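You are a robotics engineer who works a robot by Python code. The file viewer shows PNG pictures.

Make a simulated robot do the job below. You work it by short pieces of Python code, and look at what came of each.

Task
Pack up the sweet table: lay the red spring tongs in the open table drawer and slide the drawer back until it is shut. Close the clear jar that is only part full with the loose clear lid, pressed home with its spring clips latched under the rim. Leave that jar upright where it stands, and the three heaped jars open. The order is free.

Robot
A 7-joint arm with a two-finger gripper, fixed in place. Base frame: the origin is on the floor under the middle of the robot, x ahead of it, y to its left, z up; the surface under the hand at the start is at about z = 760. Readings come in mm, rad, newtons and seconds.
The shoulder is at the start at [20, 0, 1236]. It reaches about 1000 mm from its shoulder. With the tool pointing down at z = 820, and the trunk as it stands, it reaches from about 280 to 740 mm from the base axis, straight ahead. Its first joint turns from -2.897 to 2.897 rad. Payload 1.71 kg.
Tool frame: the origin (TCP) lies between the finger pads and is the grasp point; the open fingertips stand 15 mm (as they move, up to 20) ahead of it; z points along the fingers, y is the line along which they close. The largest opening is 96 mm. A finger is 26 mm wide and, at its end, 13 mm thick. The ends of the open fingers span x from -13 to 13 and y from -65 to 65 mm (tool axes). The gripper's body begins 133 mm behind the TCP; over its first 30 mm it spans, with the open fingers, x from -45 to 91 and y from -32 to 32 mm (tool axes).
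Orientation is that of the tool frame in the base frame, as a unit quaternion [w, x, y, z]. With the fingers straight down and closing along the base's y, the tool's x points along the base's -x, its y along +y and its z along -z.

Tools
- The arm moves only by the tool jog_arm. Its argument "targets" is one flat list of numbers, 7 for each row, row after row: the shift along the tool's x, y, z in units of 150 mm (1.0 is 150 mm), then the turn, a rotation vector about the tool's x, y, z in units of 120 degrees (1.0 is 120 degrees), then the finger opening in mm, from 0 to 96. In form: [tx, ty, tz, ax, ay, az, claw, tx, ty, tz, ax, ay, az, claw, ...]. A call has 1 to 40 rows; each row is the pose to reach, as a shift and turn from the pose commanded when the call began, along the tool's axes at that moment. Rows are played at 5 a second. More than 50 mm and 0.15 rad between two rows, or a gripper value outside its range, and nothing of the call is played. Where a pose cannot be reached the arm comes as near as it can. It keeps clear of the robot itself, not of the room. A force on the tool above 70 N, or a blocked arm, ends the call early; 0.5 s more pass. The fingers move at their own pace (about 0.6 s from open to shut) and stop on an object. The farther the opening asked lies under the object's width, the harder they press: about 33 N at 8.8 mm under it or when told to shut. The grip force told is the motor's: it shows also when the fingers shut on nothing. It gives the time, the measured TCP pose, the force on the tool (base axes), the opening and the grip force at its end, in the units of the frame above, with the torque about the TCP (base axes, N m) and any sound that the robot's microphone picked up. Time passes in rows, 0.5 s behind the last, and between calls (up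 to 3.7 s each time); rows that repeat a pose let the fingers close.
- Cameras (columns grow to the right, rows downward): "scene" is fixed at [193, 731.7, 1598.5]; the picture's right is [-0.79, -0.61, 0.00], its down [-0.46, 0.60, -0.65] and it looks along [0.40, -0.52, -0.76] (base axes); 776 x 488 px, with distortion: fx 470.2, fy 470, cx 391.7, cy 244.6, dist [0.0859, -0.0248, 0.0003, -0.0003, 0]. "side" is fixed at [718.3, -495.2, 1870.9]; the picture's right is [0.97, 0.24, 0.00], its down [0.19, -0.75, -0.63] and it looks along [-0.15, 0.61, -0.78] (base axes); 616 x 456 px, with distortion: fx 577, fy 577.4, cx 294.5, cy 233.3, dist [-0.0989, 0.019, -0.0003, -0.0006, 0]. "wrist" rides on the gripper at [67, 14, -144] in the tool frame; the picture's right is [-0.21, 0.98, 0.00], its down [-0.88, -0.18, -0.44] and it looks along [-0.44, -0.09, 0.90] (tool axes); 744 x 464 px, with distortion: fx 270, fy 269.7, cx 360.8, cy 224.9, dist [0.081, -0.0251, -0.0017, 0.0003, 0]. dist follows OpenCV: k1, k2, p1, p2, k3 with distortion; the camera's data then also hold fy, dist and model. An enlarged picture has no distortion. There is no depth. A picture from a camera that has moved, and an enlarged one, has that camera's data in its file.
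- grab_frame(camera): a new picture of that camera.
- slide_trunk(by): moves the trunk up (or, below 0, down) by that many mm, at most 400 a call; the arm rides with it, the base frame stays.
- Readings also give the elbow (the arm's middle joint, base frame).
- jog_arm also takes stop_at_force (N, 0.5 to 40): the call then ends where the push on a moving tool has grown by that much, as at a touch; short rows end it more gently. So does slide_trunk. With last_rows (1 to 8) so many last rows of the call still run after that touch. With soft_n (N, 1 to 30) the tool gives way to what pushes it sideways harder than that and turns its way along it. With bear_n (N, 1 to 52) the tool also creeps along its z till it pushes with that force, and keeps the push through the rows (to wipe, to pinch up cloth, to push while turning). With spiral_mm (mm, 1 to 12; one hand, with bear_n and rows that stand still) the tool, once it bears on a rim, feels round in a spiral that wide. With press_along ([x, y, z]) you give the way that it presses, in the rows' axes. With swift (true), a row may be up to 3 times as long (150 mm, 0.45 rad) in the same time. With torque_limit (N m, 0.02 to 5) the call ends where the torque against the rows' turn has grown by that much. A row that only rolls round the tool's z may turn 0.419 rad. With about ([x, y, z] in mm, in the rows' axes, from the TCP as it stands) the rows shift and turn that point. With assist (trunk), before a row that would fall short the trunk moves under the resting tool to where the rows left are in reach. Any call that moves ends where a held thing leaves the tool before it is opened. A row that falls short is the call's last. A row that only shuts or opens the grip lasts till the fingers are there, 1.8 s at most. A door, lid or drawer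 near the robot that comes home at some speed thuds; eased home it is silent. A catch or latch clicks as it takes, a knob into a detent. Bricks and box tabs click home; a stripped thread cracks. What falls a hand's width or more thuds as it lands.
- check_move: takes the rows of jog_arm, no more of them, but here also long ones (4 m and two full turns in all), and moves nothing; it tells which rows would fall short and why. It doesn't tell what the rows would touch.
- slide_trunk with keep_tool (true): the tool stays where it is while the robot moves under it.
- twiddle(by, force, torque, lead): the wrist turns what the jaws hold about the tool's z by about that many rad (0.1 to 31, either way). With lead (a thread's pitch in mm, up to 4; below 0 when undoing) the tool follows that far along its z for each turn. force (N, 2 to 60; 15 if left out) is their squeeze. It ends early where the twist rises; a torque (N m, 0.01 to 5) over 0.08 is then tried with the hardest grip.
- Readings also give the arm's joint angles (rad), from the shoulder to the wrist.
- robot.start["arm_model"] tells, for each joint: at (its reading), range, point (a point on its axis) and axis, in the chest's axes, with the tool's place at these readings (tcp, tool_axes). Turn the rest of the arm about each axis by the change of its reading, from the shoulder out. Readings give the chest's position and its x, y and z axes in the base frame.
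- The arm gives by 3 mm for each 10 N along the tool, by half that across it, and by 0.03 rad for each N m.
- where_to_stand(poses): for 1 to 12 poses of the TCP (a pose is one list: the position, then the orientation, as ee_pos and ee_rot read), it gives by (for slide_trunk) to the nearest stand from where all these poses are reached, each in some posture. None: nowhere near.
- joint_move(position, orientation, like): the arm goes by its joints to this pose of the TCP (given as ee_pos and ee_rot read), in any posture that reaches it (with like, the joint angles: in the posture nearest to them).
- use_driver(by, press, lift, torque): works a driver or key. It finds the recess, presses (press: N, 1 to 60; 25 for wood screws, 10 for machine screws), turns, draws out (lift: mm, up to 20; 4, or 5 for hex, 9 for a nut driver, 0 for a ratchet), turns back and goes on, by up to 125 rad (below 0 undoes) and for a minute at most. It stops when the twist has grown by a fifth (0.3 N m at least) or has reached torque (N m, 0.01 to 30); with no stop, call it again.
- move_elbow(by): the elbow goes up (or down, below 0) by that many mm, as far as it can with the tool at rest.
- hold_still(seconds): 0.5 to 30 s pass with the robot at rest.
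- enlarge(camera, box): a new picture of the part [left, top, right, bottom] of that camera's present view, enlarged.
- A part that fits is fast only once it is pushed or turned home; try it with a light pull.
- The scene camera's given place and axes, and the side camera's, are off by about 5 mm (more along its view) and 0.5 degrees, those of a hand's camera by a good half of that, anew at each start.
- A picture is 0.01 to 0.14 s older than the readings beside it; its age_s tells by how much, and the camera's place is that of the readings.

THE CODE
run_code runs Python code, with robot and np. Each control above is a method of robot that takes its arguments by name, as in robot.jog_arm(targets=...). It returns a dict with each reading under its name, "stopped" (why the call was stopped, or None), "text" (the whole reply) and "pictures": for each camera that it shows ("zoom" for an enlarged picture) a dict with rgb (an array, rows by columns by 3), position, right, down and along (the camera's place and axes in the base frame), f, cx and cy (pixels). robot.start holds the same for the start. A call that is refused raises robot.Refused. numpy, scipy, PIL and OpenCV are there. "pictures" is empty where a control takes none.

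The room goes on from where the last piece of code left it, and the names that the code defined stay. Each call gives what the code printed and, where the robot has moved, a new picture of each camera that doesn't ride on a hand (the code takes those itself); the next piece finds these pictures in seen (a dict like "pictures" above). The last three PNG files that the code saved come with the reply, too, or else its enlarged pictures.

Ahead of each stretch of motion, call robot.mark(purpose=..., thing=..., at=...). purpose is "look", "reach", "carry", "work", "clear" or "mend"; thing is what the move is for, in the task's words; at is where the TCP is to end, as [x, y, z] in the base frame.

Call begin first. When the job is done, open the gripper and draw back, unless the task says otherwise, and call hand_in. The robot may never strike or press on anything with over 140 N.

Request:
begin()

```text
The code runs in /workdir/runs/start0.
time_s: 0.0
ee_pos: [574.9, 42.3, 1098.1]
ee_rot: [-0.001, 0.0, 1.0, 0.0]
force: [0.5, 0.1, -0.3]
moment: [0.0, 0.0, 0.01]
gripper_width: 96.3
grasp_force: 0.0
joint angles: [-0.089, 0.574, -0.014, 1.696, 0.009, 0.855, 0.072]
elbow: [269.6, 20.4, 1552.7]
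trunk travel left (down, up): [-315.0, 71.0]
chest position: [20.9, -0.6, 1235.2]
chest axes: [[0.9999, -0.0001, -0.0167], [0.0001, 1.0, 0.0], [0.0167, 0.0, 0.9999]]
at 0 s; pictures: scene, side
```

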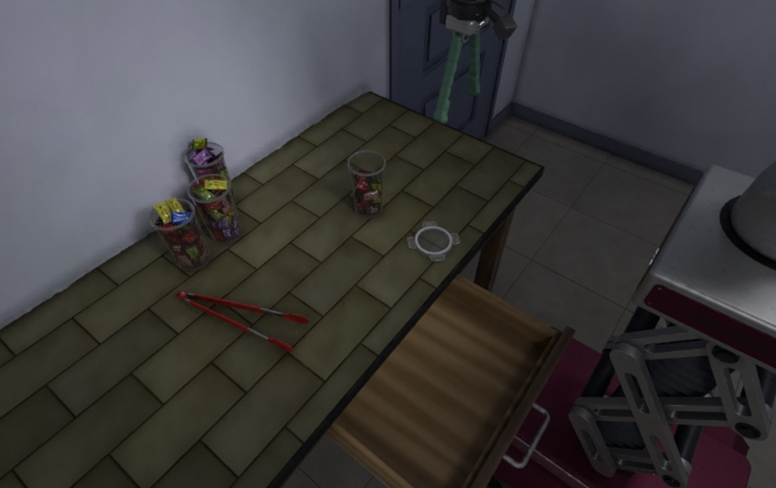

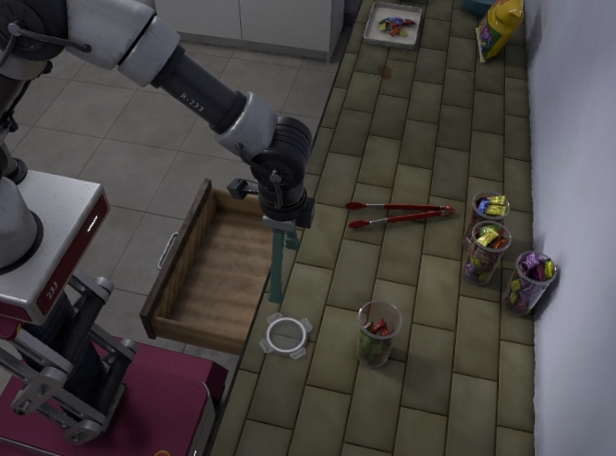

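```python
import numpy as np, cv2
from PIL import Image
print(robot.start.keys())
print(robot.start['arm_model'])
for k,v in robot.start['pictures'].items():
    print(k,{a:(b if a!='rgb' else b.shape) for a,b in v.items()})
w=robot.grab_frame(camera='wrist')
print(w['text'])
v=w['pictures']['wrist']
print({a:(b if a!='rgb' else b.shape) for a,b in v.items()})
Image.fromarray(v['rgb']).resize((1488,928),Image.LANCZOS).save('w.png')
z1=robot.enlarge(camera='scene',box=[330,130,480,280])
z2=robot.enlarge(camera='side',box=[250,280,420,390])
for i,z in enumerate((z1,z2)):
    v=z['pictures']['zoom'];print({a:(b if a!='rgb' else b.shape) for a,b in v.items()})
    Image.fromarray(v['rgb']).save(f'z{i}.png')
```

```text
dict_keys(['stopped', 'text', 'time_s', 'ee_pos', 'ee_rot', 'force', 'moment', 'gripper_width', 'grasp_force', 'joint angles', 'elbow', 'trunk travel left (down, up)', 'chest position', 'chest axes', 'pictures', 'arm_model'])
{'at': [-0.08919, 0.57369, -0.01431, 1.69698, 0.00925, 0.85556, 0.07138], 'range': [[-2.86234, 2.86234], [-1.46608, 2.05949], [-2.56563, 2.56563], [0.03491, 2.56563], [-2.86234, 2.86234], [-2.00713, 2.00713], [-3.00197, 3.00197]], 'point': [[2.2, 0.0, -168.9], [-0.6, 0.0, 0.4], [63.0, 5.8, 102.9], [244.0, 21.8, 321.8], [351.7, 29.7, 283.5], [529.3, 42.1, 138.6], [531.5, 42.1, 68.6]], 'axis': [[0.0167, 0.0, -0.9999], [-0.0891, 0.996, -0.0015], [0.5265, 0.0483, 0.8488], [-0.077, 0.997, -0.009], [0.7737, 0.054, -0.6313], [-0.0711, 0.9975, -0.0018], [0.032, 0.0004, -0.9995]], 'slides': [False, False, False, False, False, False, False], 'tcp': [537.5, 42.2, -118.3], 'tool_axes': [[-0.9995, 0.0002, -0.032], [0.0002, 1.0, 0.0005], [0.032, 0.0004, -0.9995]]}
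scene {'position': array([ 193. ,  731.7, 1598.5]), 'right': array([-0.7938, -0.6081,  0.    ]), 'down': array([-0.462 ,  0.6031, -0.6502]), 'along': array([ 0.3954, -0.5162, -0.7598]), 'f': 470.2, 'cx': 391.7, 'cy': 244.6, 'fy': 470.0, 'dist': array([ 0.0859, -0.0248,  0.0003, -0.0003,  0.    ]), 'model': 'radial', 'age_s': 0.1, 'rgb': (488, 776, 3)}
wrist {'position': array([ 508.5,   54.1, 1243. ]), 'right': array([2.061e-01, 9.786e-01, 3.000e-04]), 'down': array([ 0.8768, -0.1848,  0.4439]), 'along': array([ 0.4345, -0.0912, -0.896 ]), 'f': 270.0, 'cx': 360.8, 'cy': 224.9, 'fy': 269.7, 'dist': array([ 0.081 , -0.0251, -0.0017,  0.0003,  0.    ]), 'model': 'radial', 'age_s': 0.019, 'rgb': (464, 744, 3)}
side {'position': array([ 718.3, -495.2, 1870.9]), 'right': array([0.9708, 0.2397, 0.    ]), 'down': array([ 0.1861, -0.7538, -0.6302]), 'along': array([-0.1511,  0.6118, -0.7764]), 'f': 577.0, 'cx': 294.5, 'cy': 233.3, 'fy': 577.4, 'dist': array([-0.0989,  0.019 , -0.0003, -0.0006,  0.    ]), 'model': 'radial', 'age_s': 0.069, 'rgb': (456, 616, 3)}
taken
{'position': array([ 508.5,   54.1, 1243. ]), 'right': array([2.061e-01, 9.786e-01, 3.000e-04]), 'down': array([ 0.8768, -0.1848,  0.4439]), 'along': array([ 0.4345, -0.0912, -0.896 ]), 'f': 270.0, 'cx': 360.8, 'cy': 224.9, 'fy': 269.7, 'dist': array([ 0.081 , -0.0251, -0.0017,  0.0003,  0.    ]), 'model': 'radial', 'age_s': 0.019, 'rgb': (464, 744, 3)}
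{'position': array([ 193. ,  731.7, 1598.5]), 'right': array([-0.7938, -0.6081,  0.    ]), 'down': array([-0.462 ,  0.6031, -0.6502]), 'along': array([ 0.3954, -0.5162, -0.7598]), 'f': 1533.6, 'cx': 344.9, 'cy': 371.9, 'age_s': 0.1, 'rgb': (487, 776, 3)}
{'position': array([ 718.3, -495.2, 1870.9]), 'right': array([0.9708, 0.2397, 0.    ]), 'down': array([ 0.1861, -0.7538, -0.6302]), 'along': array([-0.1511,  0.6118, -0.7764]), 'f': 2067.9, 'cx': 160.5, 'cy': -140.2, 'age_s': 0.069, 'rgb': (456, 616, 3)}
at 0 s; pictures: w.png, z0.png, z1.png
```

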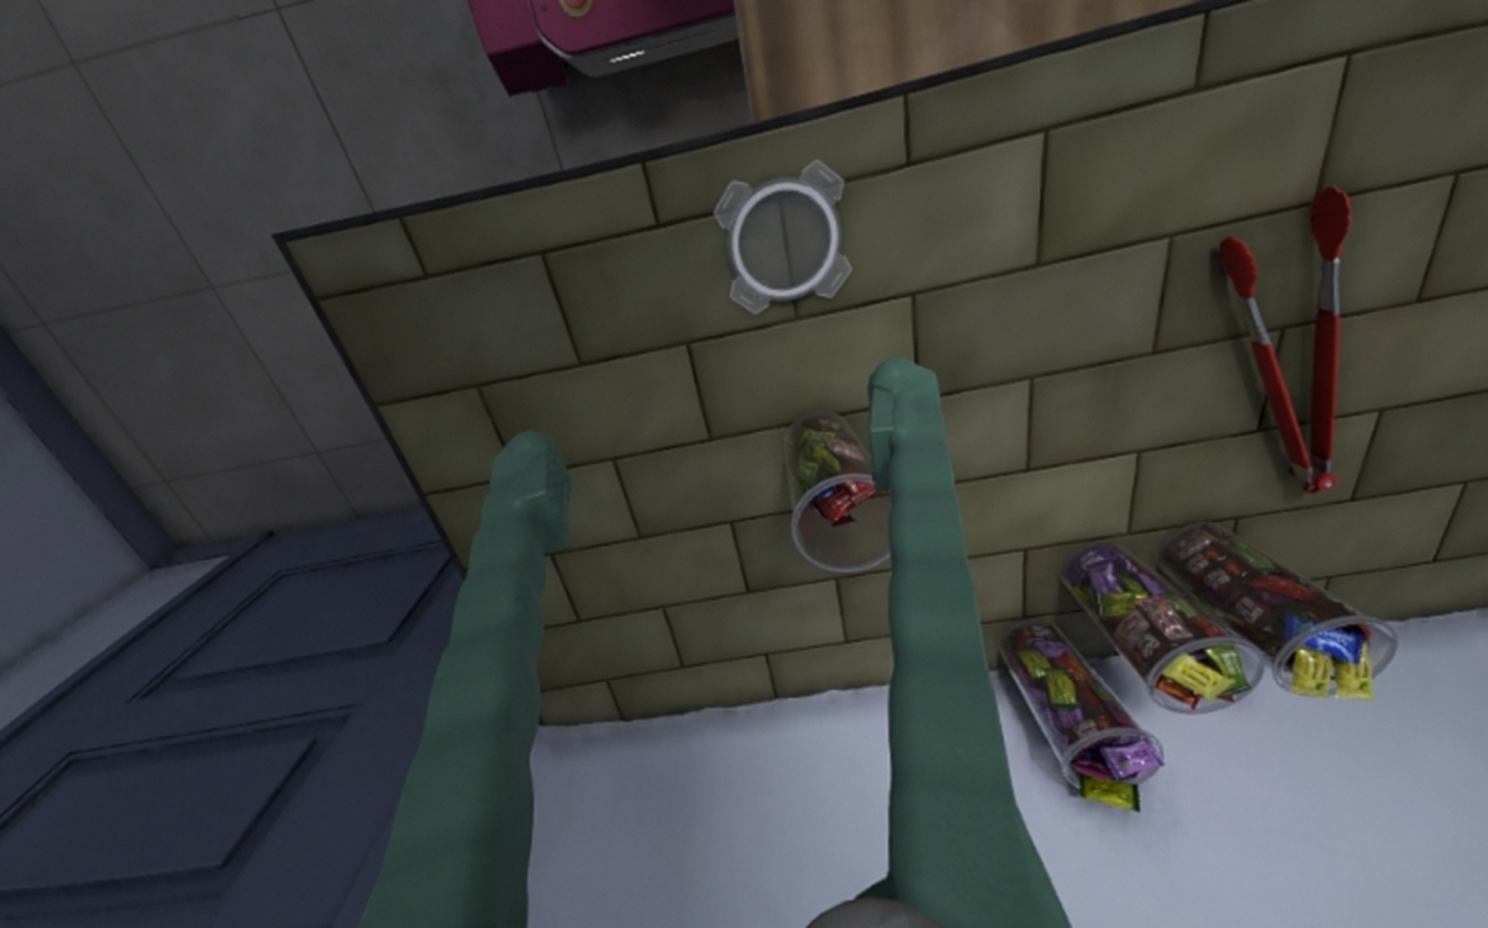

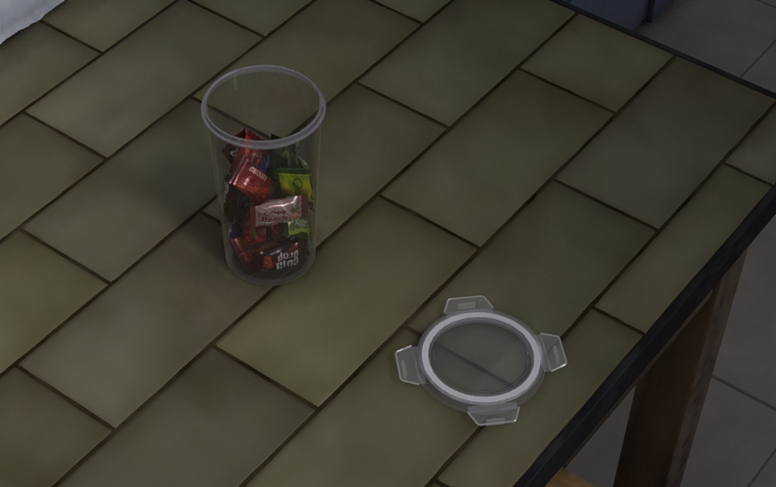

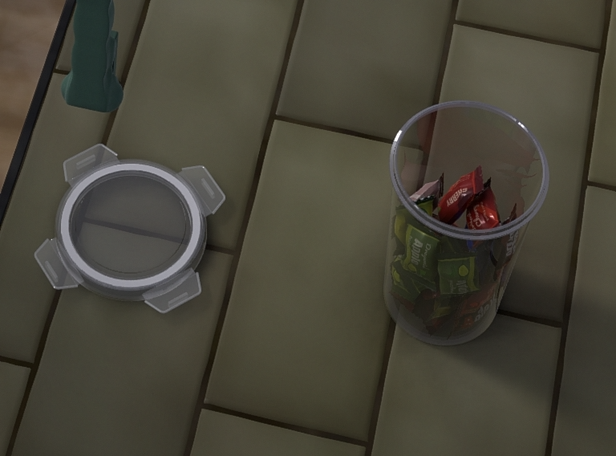

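```python
Z={}
def zoom(cam,box,name,up=1.5,gain=1.6):
    z=robot.enlarge(camera=cam,box=box)['pictures']['zoom'];Z[name]=z
    im=np.clip(255*(z['rgb']/255.)**(1/gain),0,255).astype(np.uint8)
    h,w=im.shape[:2]
    Image.fromarray(im).resize((int(w*up),int(h*up)),Image.LANCZOS).save(name+'.png')
    print(name,{a:(np.round(b,4) if a!='rgb' else b.shape) for a,b in z.items()})
    return z
zoom('scene',[398,218,470,264],'lid_sc',2)
zoom('side',[252,308,322,362],'lid_si',2)
zoom('wrist',[335,72,450,165],'lid_w',2);
```

```text
lid_sc {'position': array([ 193. ,  731.7, 1598.5]), 'right': array([-0.7938, -0.6081,  0.    ]), 'down': array([-0.462 ,  0.6031, -0.6502]), 'along': array([ 0.3954, -0.5162, -0.7598]), 'f': np.float64(4979.6), 'cx': np.float64(-59.1), 'cy': np.float64(281.9), 'age_s': np.float64(0.1), 'rgb': (487, 776, 3)}
lid_si {'position': array([ 718.3, -495.2, 1870.9]), 'right': array([0.9708, 0.2397, 0.    ]), 'down': array([ 0.1861, -0.7538, -0.6302]), 'along': array([-0.1511,  0.6118, -0.7764]), 'f': np.float64(4824.7), 'cx': np.float64(370.6), 'cy': np.float64(-625.6), 'age_s': np.float64(0.069), 'rgb': (456, 616, 3)}
lid_w {'position': array([ 508.5,   54.1, 1243. ]), 'right': array([2.061e-01, 9.786e-01, 3.000e-04]), 'down': array([ 0.8768, -0.1848,  0.4439]), 'along': array([ 0.4345, -0.0912, -0.896 ]), 'f': np.float64(1383.7), 'cx': np.float64(211.9), 'cy': np.float64(764.7), 'age_s': np.float64(0.019), 'rgb': (462, 744, 3)}
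at 0 s; pictures: lid_sc.png, lid_si.png, lid_w.png
```

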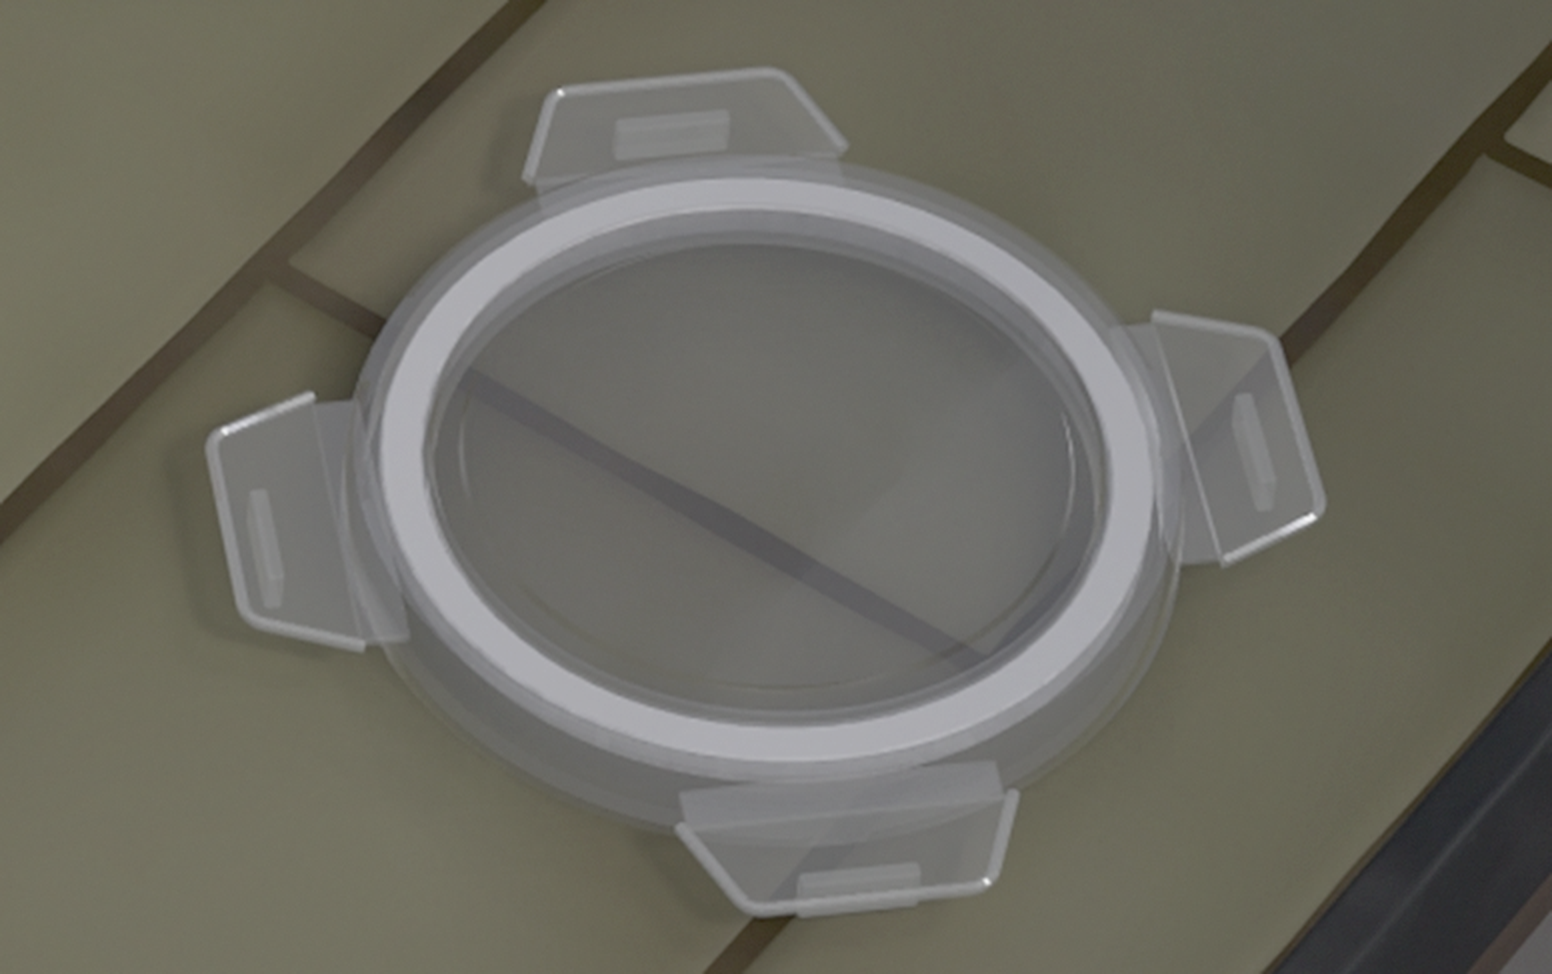

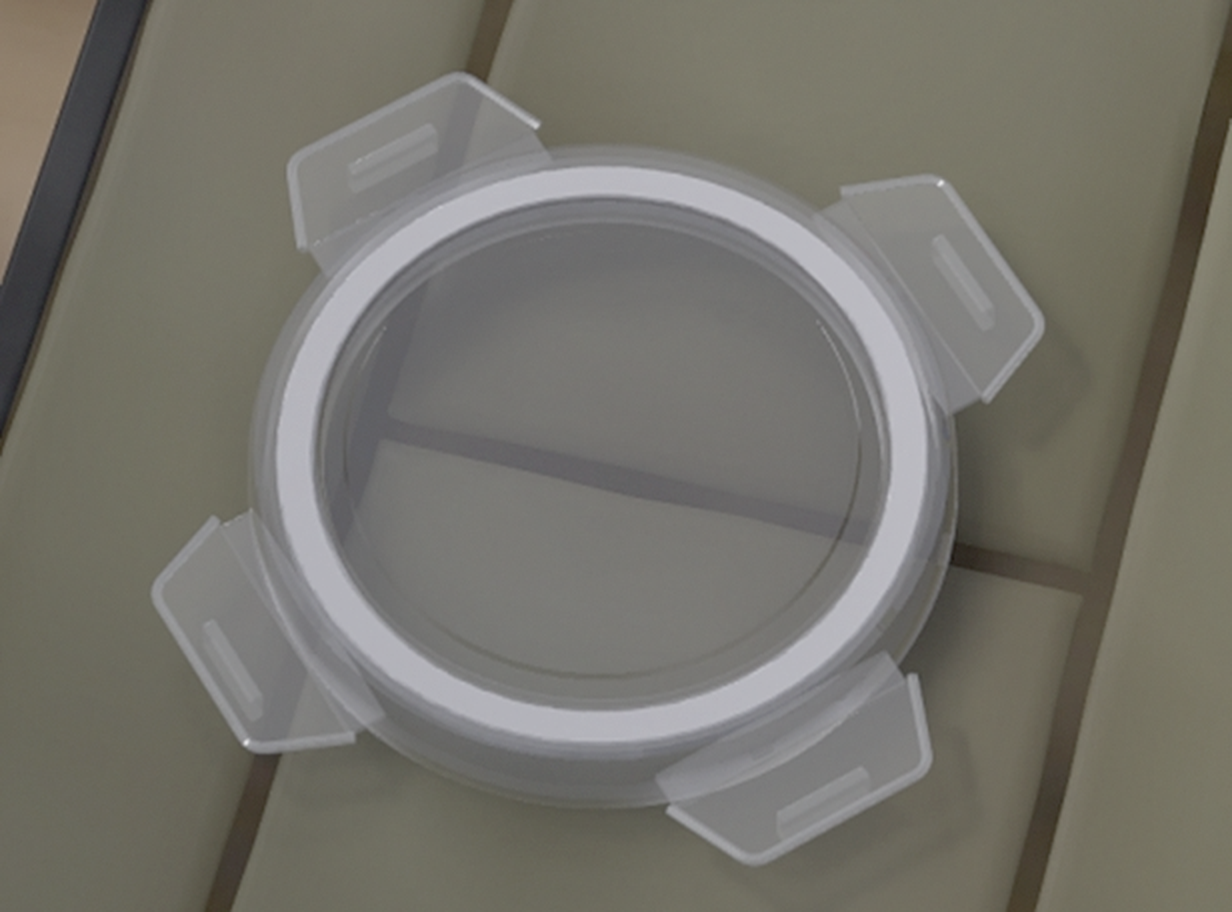

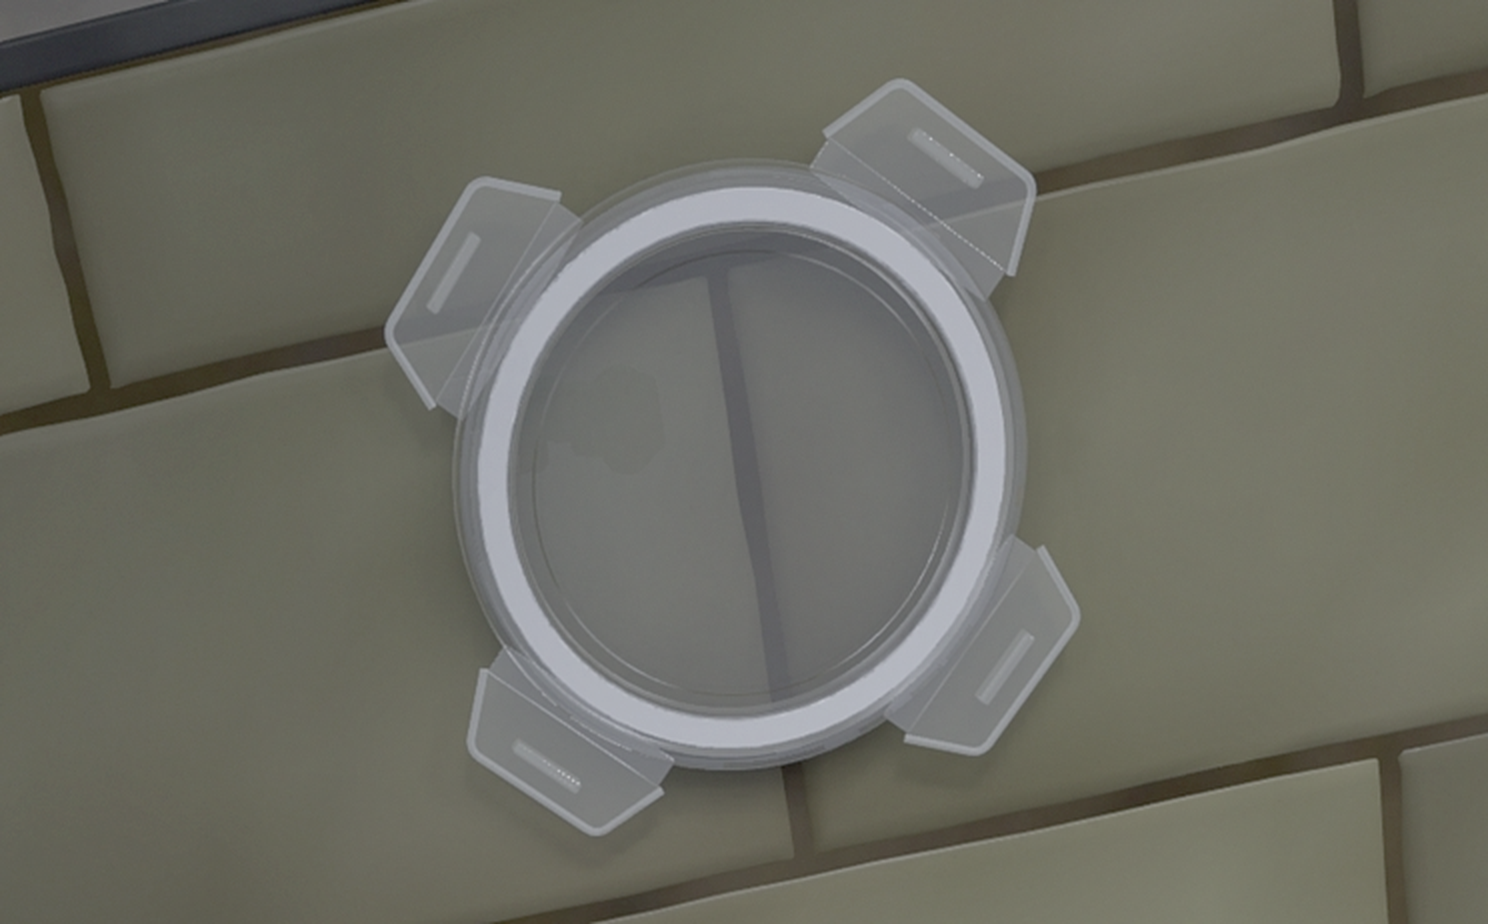

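```python
zoom('scene',[325,143,410,225],'jar_sc',2)
zoom('side',[340,295,420,375],'jar_si',2)
zoom('wrist',[370,195,480,295],'jar_w',2);
```

```text
jar_sc {'position': array([ 193. ,  731.7, 1598.5]), 'right': array([-0.7938, -0.6081,  0.    ]), 'down': array([-0.462 ,  0.6031, -0.6502]), 'along': array([ 0.3954, -0.5162, -0.7598]), 'f': np.float64(2804.7), 'cx': np.float64(531.8), 'cy': np.float64(603.9), 'age_s': np.float64(0.1), 'rgb': (487, 776, 3)}
jar_si {'position': array([ 718.3, -495.2, 1870.9]), 'right': array([0.9708, 0.2397, 0.    ]), 'down': array([ 0.1861, -0.7538, -0.6302]), 'along': array([-0.1511,  0.6118, -0.7764]), 'f': np.float64(3226.9), 'cx': np.float64(-174.5), 'cy': np.float64(-345.5), 'age_s': np.float64(0.069), 'rgb': (456, 616, 3)}
jar_w {'position': array([ 508.5,   54.1, 1243. ]), 'right': array([2.061e-01, 9.786e-01, 3.000e-04]), 'down': array([ 0.8768, -0.1848,  0.4439]), 'along': array([ 0.4345, -0.0912, -0.896 ]), 'f': np.float64(1249.8), 'cx': np.float64(78.9), 'cy': np.float64(138.0), 'age_s': np.float64(0.019), 'rgb': (462, 744, 3)}
at 0 s; pictures: jar_sc.png, jar_si.png, jar_w.png
```

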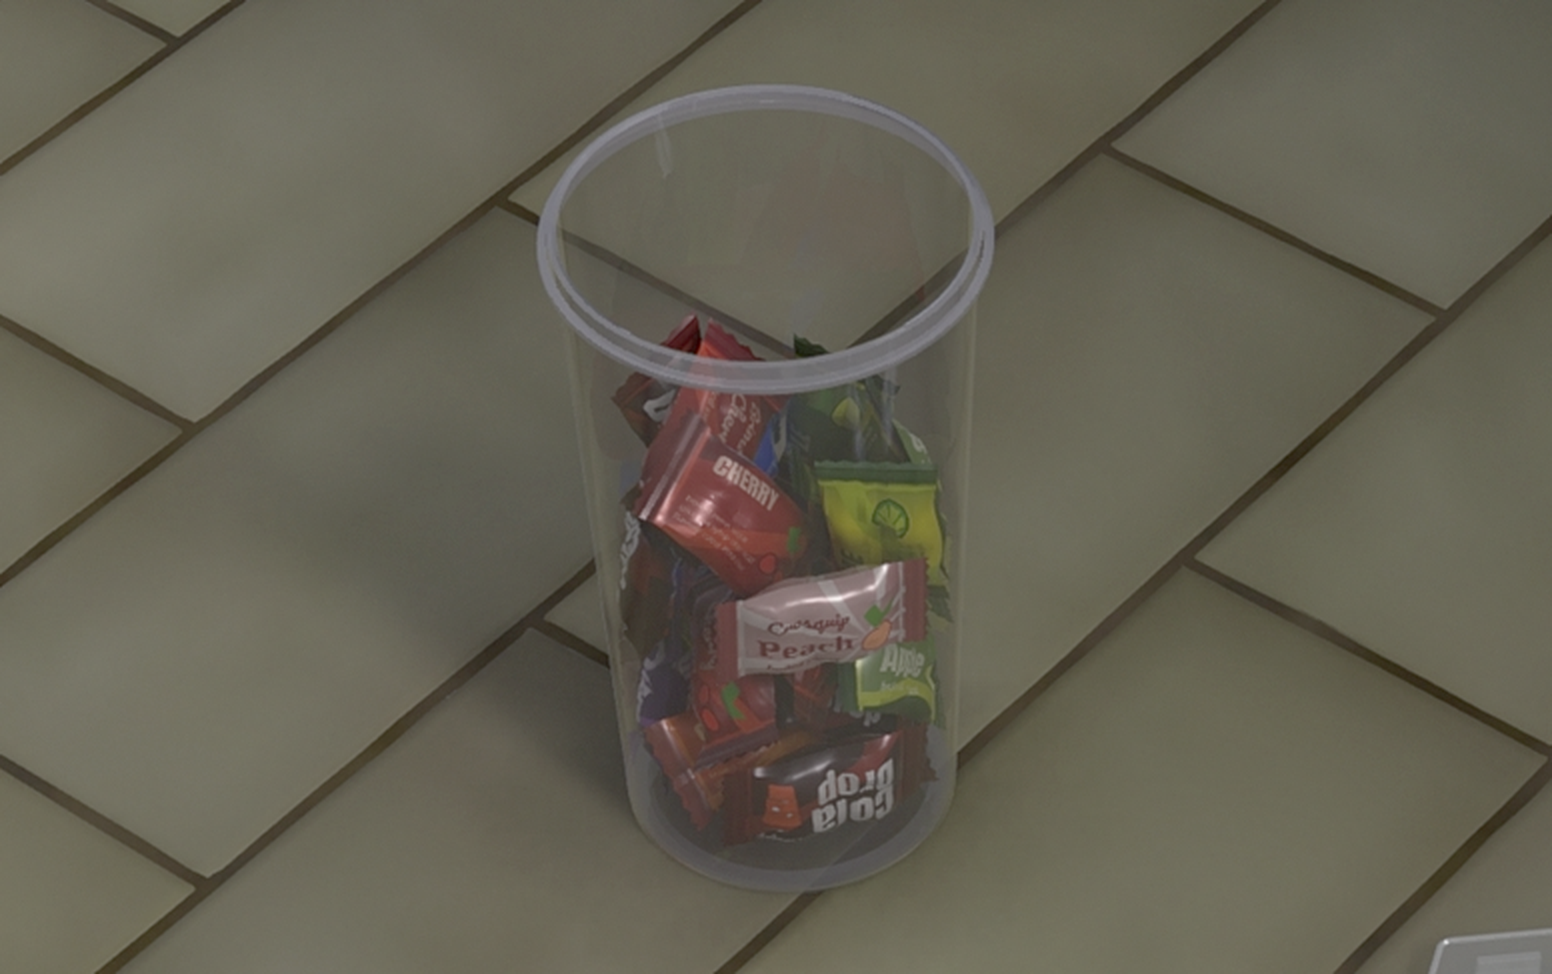

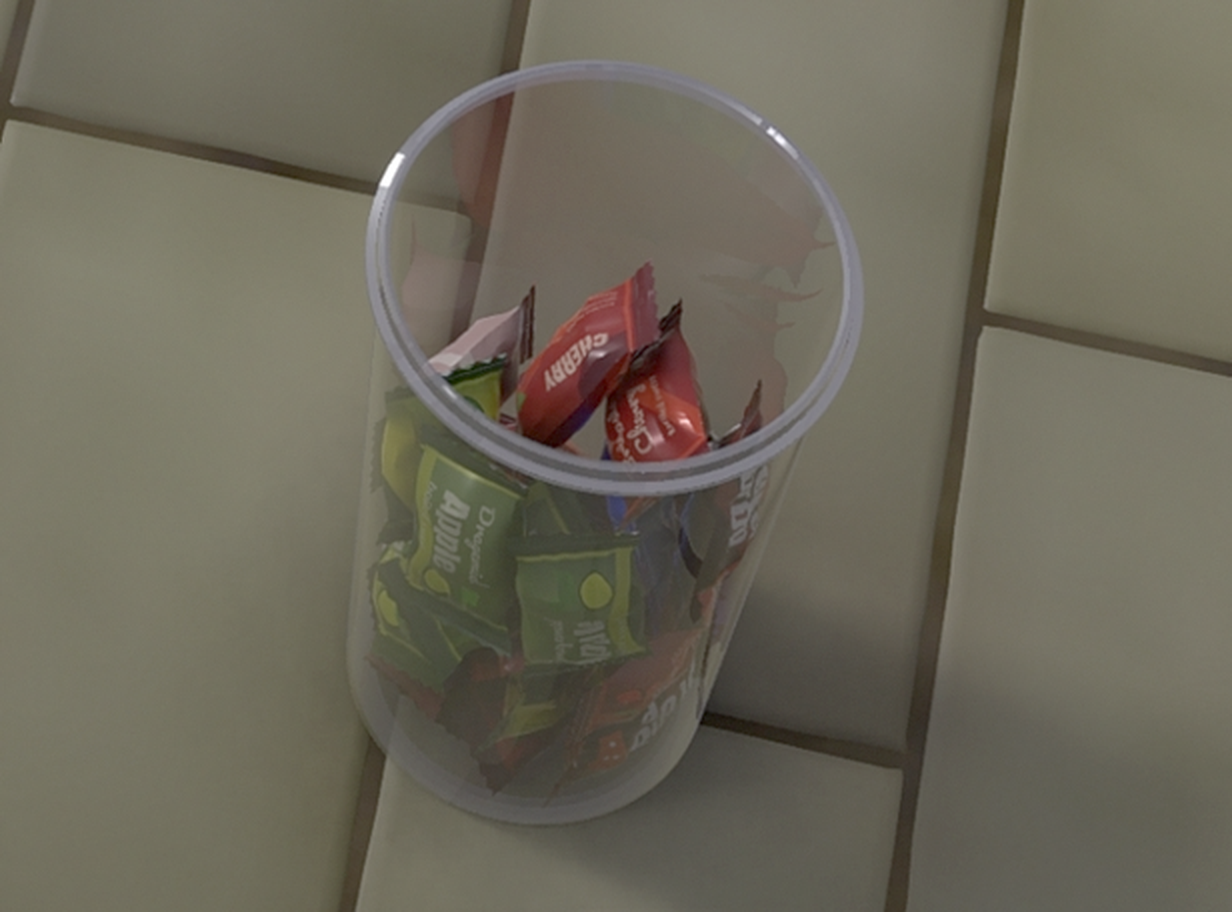

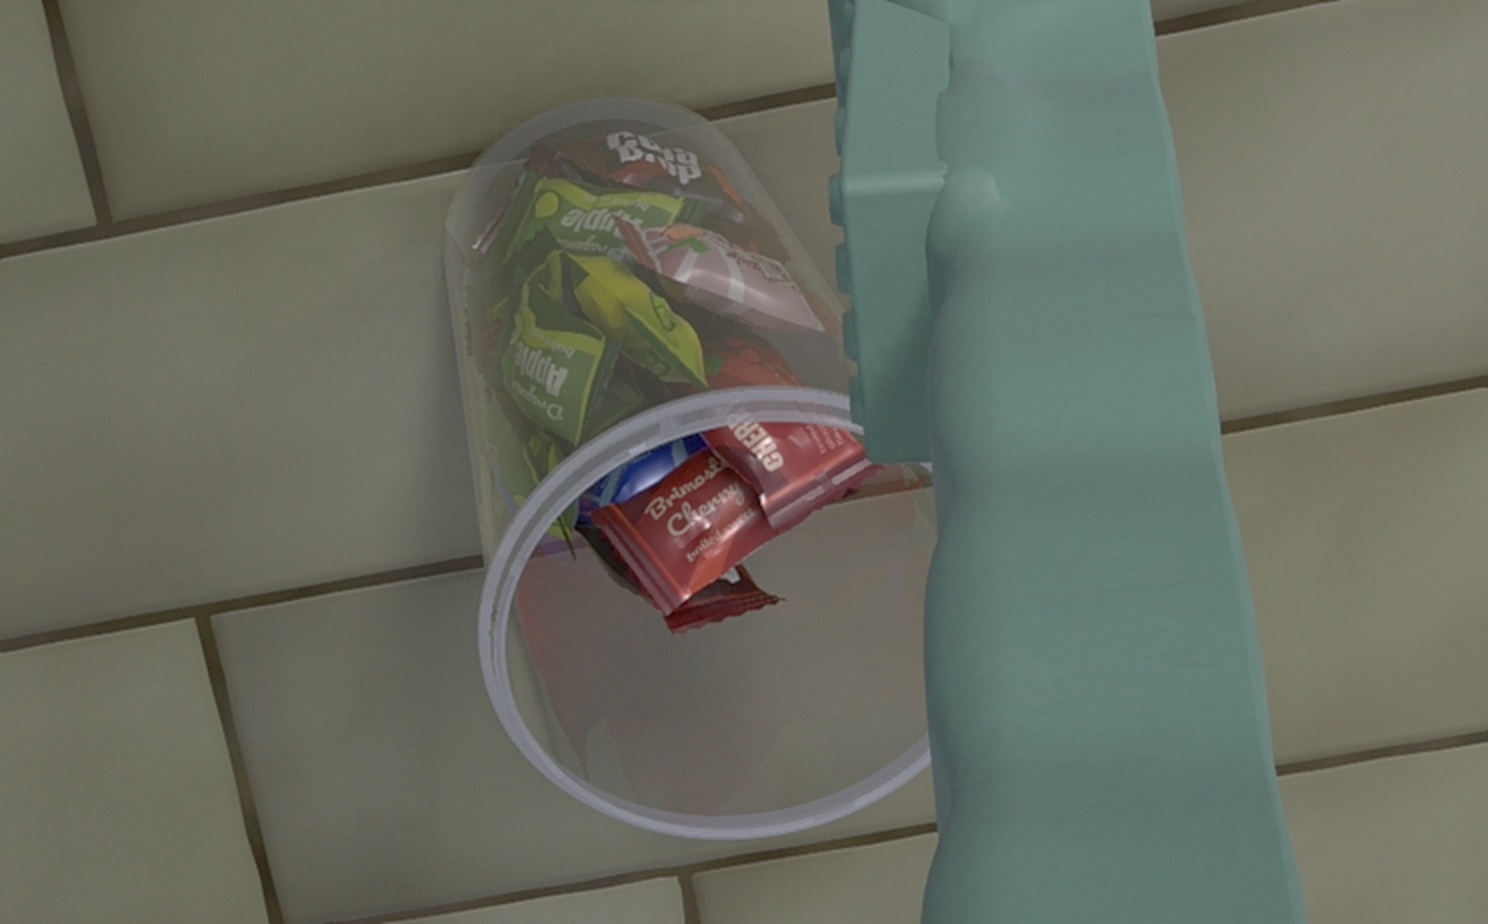

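```python
from scipy.spatial.transform import Rotation as Rot
from scipy.optimize import least_squares
np.set_printoptions(precision=2,suppress=True,linewidth=160)
def camR(c):
    M=np.array([c['right'],c['down'],c['along']]).T
    u,s,vt=np.linalg.svd(M);return u@vt
def ray(c,p,up=1):
    p=(np.array(p,float)+0.5)/up-0.5
    if 'dist' in c:
        K=np.array([[c['f'],0,c['cx']],[0,c.get('fy',c['f']),c['cy']],[0,0,1]])
        n=cv2.undistortPoints(p.reshape(1,1,2),K,np.array(c['dist'],float)).ravel()
    else: n=np.array([(p[0]-c['cx'])/c['f'],(p[1]-c['cy'])/c['f']])
    d=camR(c)@np.array([n[0],n[1],1]);return np.array(c['position'],float),d/np.linalg.norm(d)
def proj(c,P,up=1):
    P=np.atleast_2d(P);q=(P-c['position'])@camR(c);n=q[:,:2]/q[:,2:]
    if 'dist' in c:
        k1,k2,p1,p2,k3=c['dist'];x,y=n.T;r2=x*x+y*y;f=1+k1*r2+k2*r2**2+k3*r2**3
        n=np.c_[x*f+2*p1*x*y+p2*(r2+2*x*x),y*f+p1*(r2+2*y*y)+2*p2*x*y]
    p=np.c_[n[:,0]*c['f']+c['cx'],n[:,1]*c.get('fy',c['f'])+c['cy']]
    return (p+0.5)*up-0.5
def onz(c,p,z,up=1):
    o,d=ray(c,p,up);return o+d*(z-o[2])/d[2]
def tri(rs):
    A=np.zeros((3,3));b=np.zeros(3)
    for o,d in rs:
        M=np.eye(3)-np.outer(d,d);A+=M;b+=M@o
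    P=np.linalg.solve(A,b);return P,np.array([np.linalg.norm(np.cross(P-o,d)) for o,d in rs])
Lw=[(826,133),(1012,274),(1042,548),(907,738),(661,791),(485,670),(433,406),(559,196),(900,82),(1032,185),(1077,618),(980,752),(597,833),(471,745),(388,332),(480,181)]
Lsi=[(301,248),(539,126),(842,191),(986,400),(912,676),(669,809),(354,738),(217,519),(293,165),(460,76),(940,181),(1040,325),(926,768),(755,861),(252,747),(156,595)]
Lsc=[(1014,792),(680,827),(364,647),(313,397),(528,181),(845,148),(1154,316),(1224,562),(990,886),(750,910),(246,617),(212,438),(555,93),(777,73),(1274,338),(1321,513)]
LP=[]
for a,b,c in zip(Lw,Lsi,Lsc):
    P,e=tri([ray(Z['lid_w'],a,2),ray(Z['lid_si'],b,2),ray(Z['lid_sc'],c,2)]);LP.append(P);print(P,e)
LP=np.array(LP);print(LP.mean(0))
# grout T near lid
print(tri([ray(Z['lid_w'],(803,862),2),ray(Z['lid_si'],(1103,583),2),ray(Z['lid_sc'],(262,262),2)]))
print(tri([ray(Z['jar_w'],(104,232),2),ray(Z['jar_sc'],(1185,560),2)]))
print(tri([ray(Z['jar_w'],(203,611),2),ray(Z['jar_sc'],(1106,146),2)]))
zoom('scene',[165,270,320,365],'t_sc',2)
zoom('side',[335,180,465,250],'t_si',2)
zoom('wrist',[580,85,700,255],'t_w',2);
```

```text
[511.98 116.   765.3 ] [5.84 4.18 1.98]
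[537.7  141.7  765.26] [5.77 4.3  1.86]
[579.21 141.74 765.89] [5.95 4.55 2.01]
[604.63 115.91 766.7 ] [5.95 4.58 2.09]
[604.48  74.45 767.18] [6.17 4.57 2.4 ]
[578.88  48.91 767.37] [6.17 4.32 2.39]
[537.47  48.88 766.34] [6.04 4.05 2.38]
[511.96  74.5  765.52] [6.01 3.98 2.4 ]
[507.34 128.12 764.59] [5.91 4.05 2.14]
[525.59 146.43 764.97] [5.99 4.35 2.02]
[591.5  146.21 766.28] [5.75 4.64 1.91]
[609.34 127.87 767.38] [5.94 4.86 2.09]
[609.18  62.24 768.14] [5.92 4.56 2.18]
[590.88  44.33 768.02] [5.52 4.07 2.1 ]
[525.18  44.12 766.81] [6.2  3.85 2.69]
[507.31  62.4  765.66] [6.03 3.86 2.44]
[558.29  95.24 766.34]
(array([624.2 ,  97.14, 759.63]), array([5.23, 4.31, 2.06]))
(array([727.66,  -5.16, 756.83]), array([3.44, 3.44]))
(array([740.91,  11.21, 879.55]), array([7.45, 7.45]))
t_sc {'position': array([ 193. ,  731.7, 1598.5]), 'right': array([-0.79, -0.61,  0.  ]), 'down': array([-0.46,  0.6 , -0.65]), 'along': array([ 0.4 , -0.52, -0.76]), 'f': np.float64(2409.6), 'cx': np.float64(1140.5), 'cy': np.float64(-126.4), 'age_s': np.float64(0.1), 'rgb': (487, 776, 3)}
t_si {'position': array([ 718.3, -495.2, 1870.9]), 'right': array([0.97, 0.24, 0.  ]), 'down': array([ 0.19, -0.75, -0.63]), 'along': array([-0.15,  0.61, -0.78]), 'f': np.float64(2699.1), 'cx': np.float64(-189.8), 'cy': np.float64(314.0), 'age_s': np.float64(0.069), 'rgb': (456, 616, 3)}
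t_w {'position': array([ 508.5,   54.1, 1243. ]), 'right': array([0.21, 0.98, 0.  ]), 'down': array([ 0.88, -0.18,  0.44]), 'along': array([ 0.43, -0.09, -0.9 ]), 'f': np.float64(770.2), 'cx': np.float64(-329.6), 'cy': np.float64(378.4), 'age_s': np.float64(0.019), 'rgb': (462, 744, 3)}
at 0 s; pictures: t_sc.png, t_si.png, t_w.png
```

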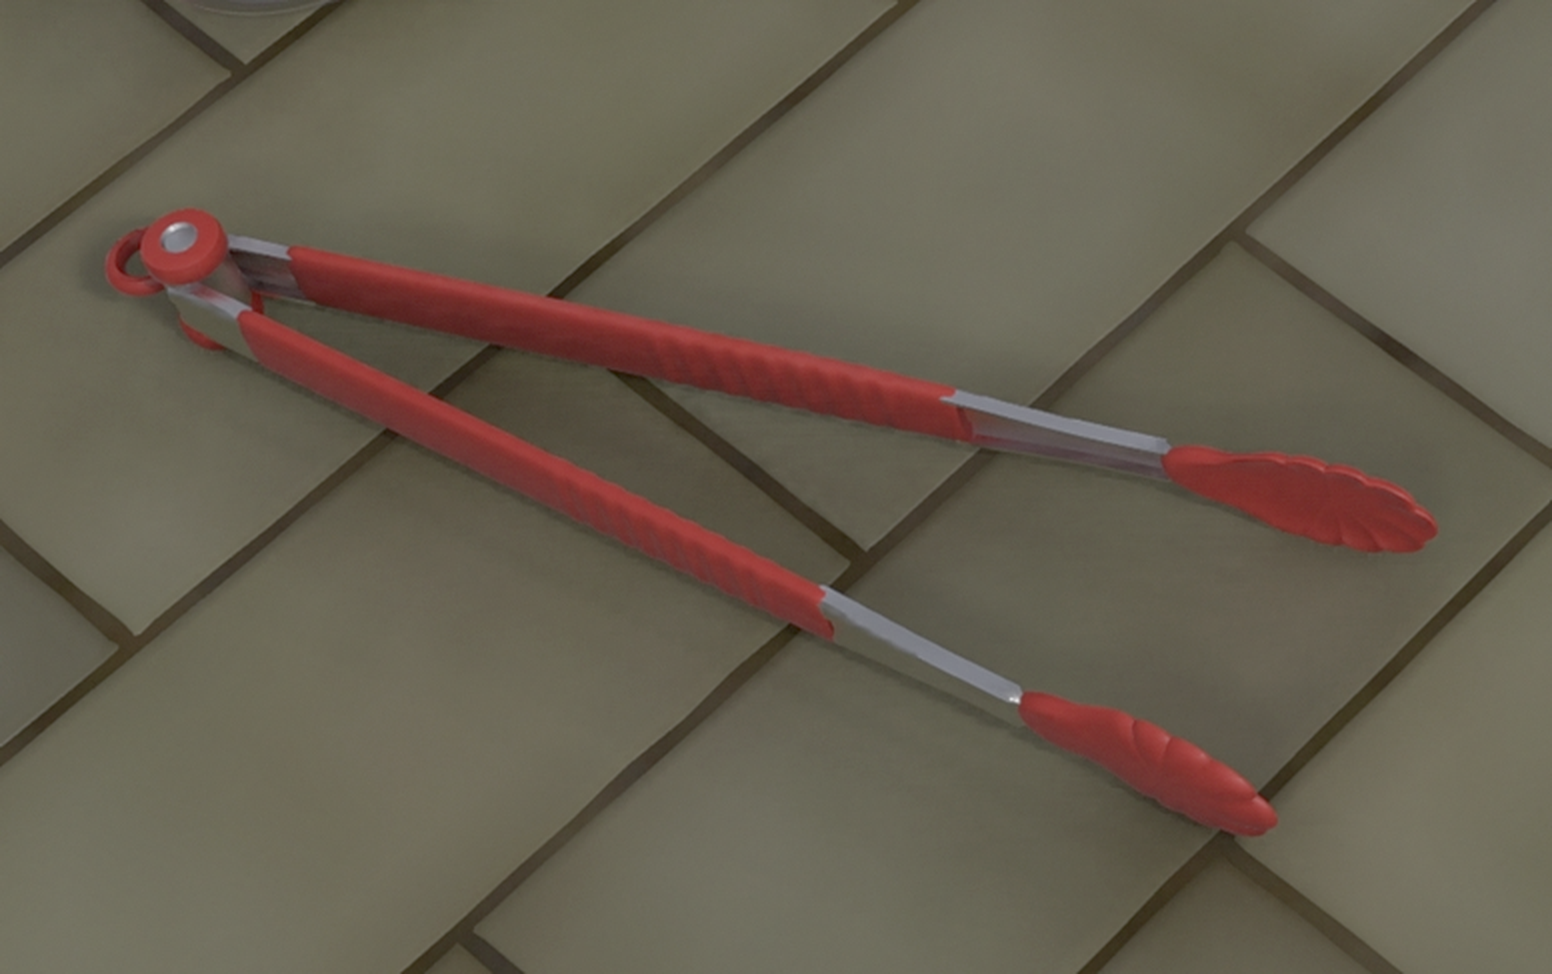

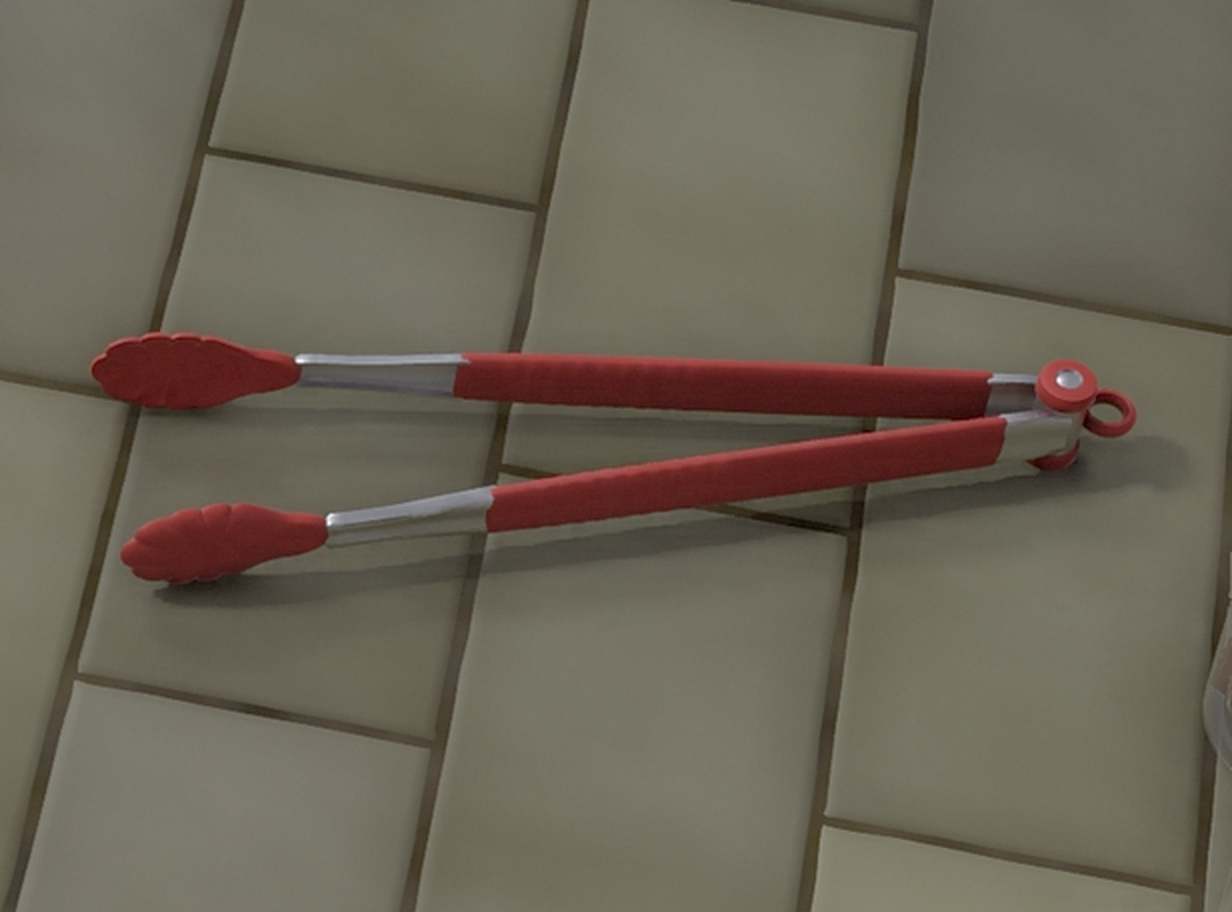

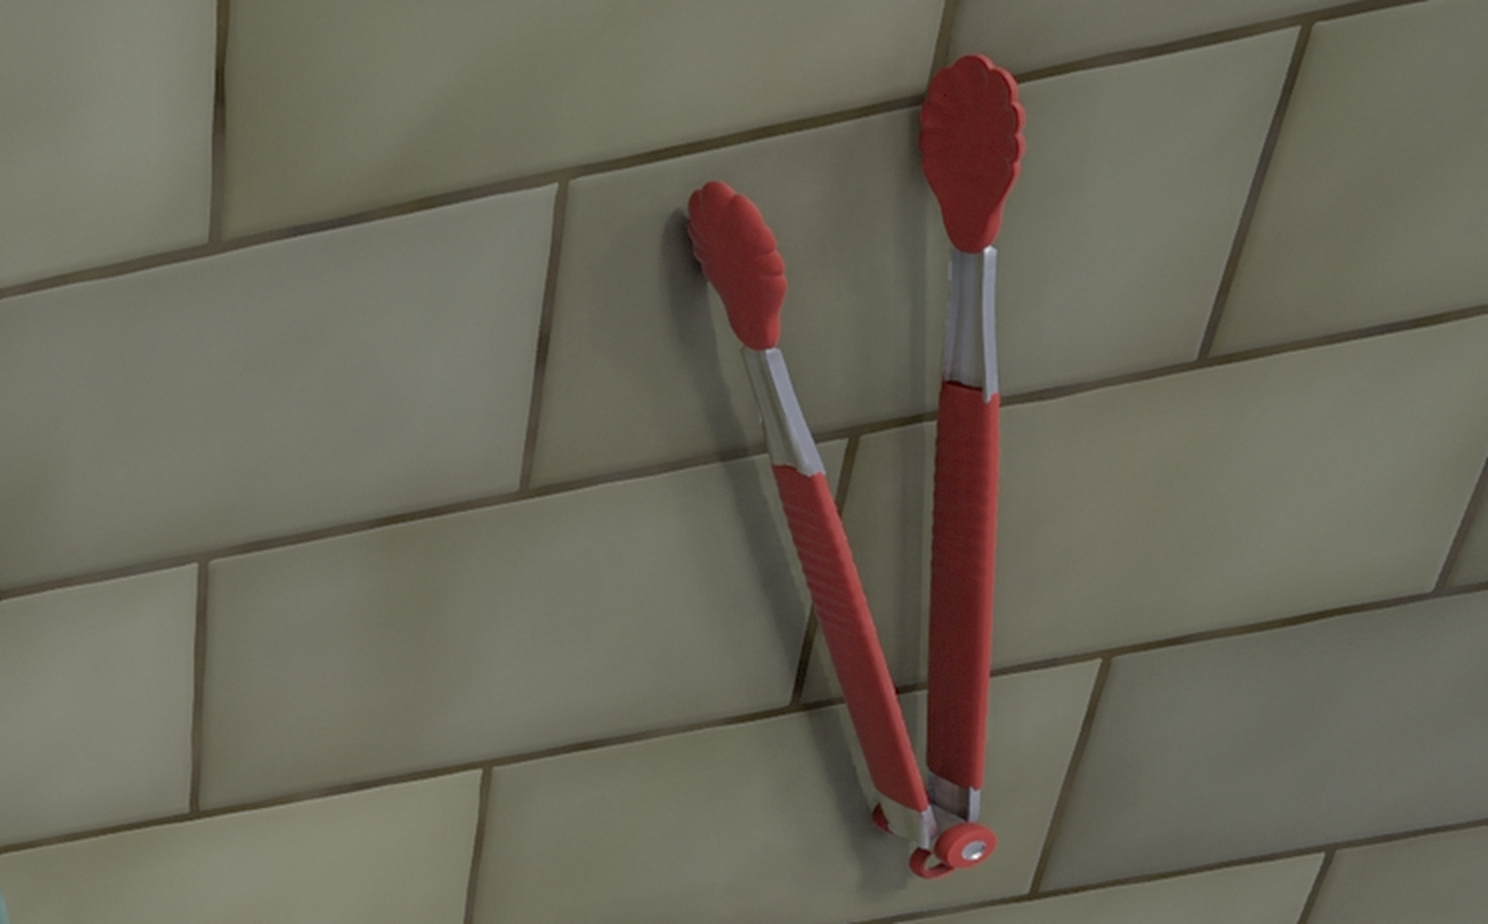

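```python
def zq(cam,box):
    return robot.enlarge(camera=cam,box=box)['pictures']['zoom']
T={'scene':[zq('scene',b) for b in ([260,110,500,260],[230,220,470,370],[100,250,340,400],[120,335,360,485],[330,90,560,235])],
   'side':[zq('side',b) for b in ([230,300,430,450],[370,300,570,450],[290,180,490,330],[310,70,510,220])],
   'wrist':[zq('wrist',b) for b in ([140,70,400,230],[330,30,590,190],[480,10,740,170],[460,140,720,300],[230,200,490,360])]}
X0,X1,Y0,Y1=480,1100,-300,900;S=2
gx,gy=np.meshgrid(np.arange(X0,X1,1/S),np.arange(Y0,Y1,1/S),indexing='ij')
def rect(c,z):
    P=np.c_[gx.ravel(),gy.ravel(),np.full(gx.size,z)]
    p=proj(c,P).reshape(gx.shape+(2,)).astype(np.float32)
    dep=((P-c['position'])@camR(c))[:,2].reshape(gx.shape)
    h,w=c['rgb'].shape[:2]
    m=(p[...,0]>2)&(p[...,0]<w-3)&(p[...,1]>2)&(p[...,1]<h-3)&(dep>0)
    im=cv2.remap(c['rgb'],p[...,0],p[...,1],cv2.INTER_CUBIC);im[~m]=0
    return im,m
M={}
for k in T:
    out=np.zeros(gx.shape+(3,),np.uint8)
    for c in T[k]:
        im,m=rect(c,758);out[m]=im[m]
    M[k]=out
    Image.fromarray(np.clip(255*(out/255.)**(1/1.6),0,255).astype(np.uint8)).resize((1500,775)).save(f'm_{k}.png')
```

```text
at 0 s; pictures: m_scene.png, m_side.png, m_wrist.png
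```

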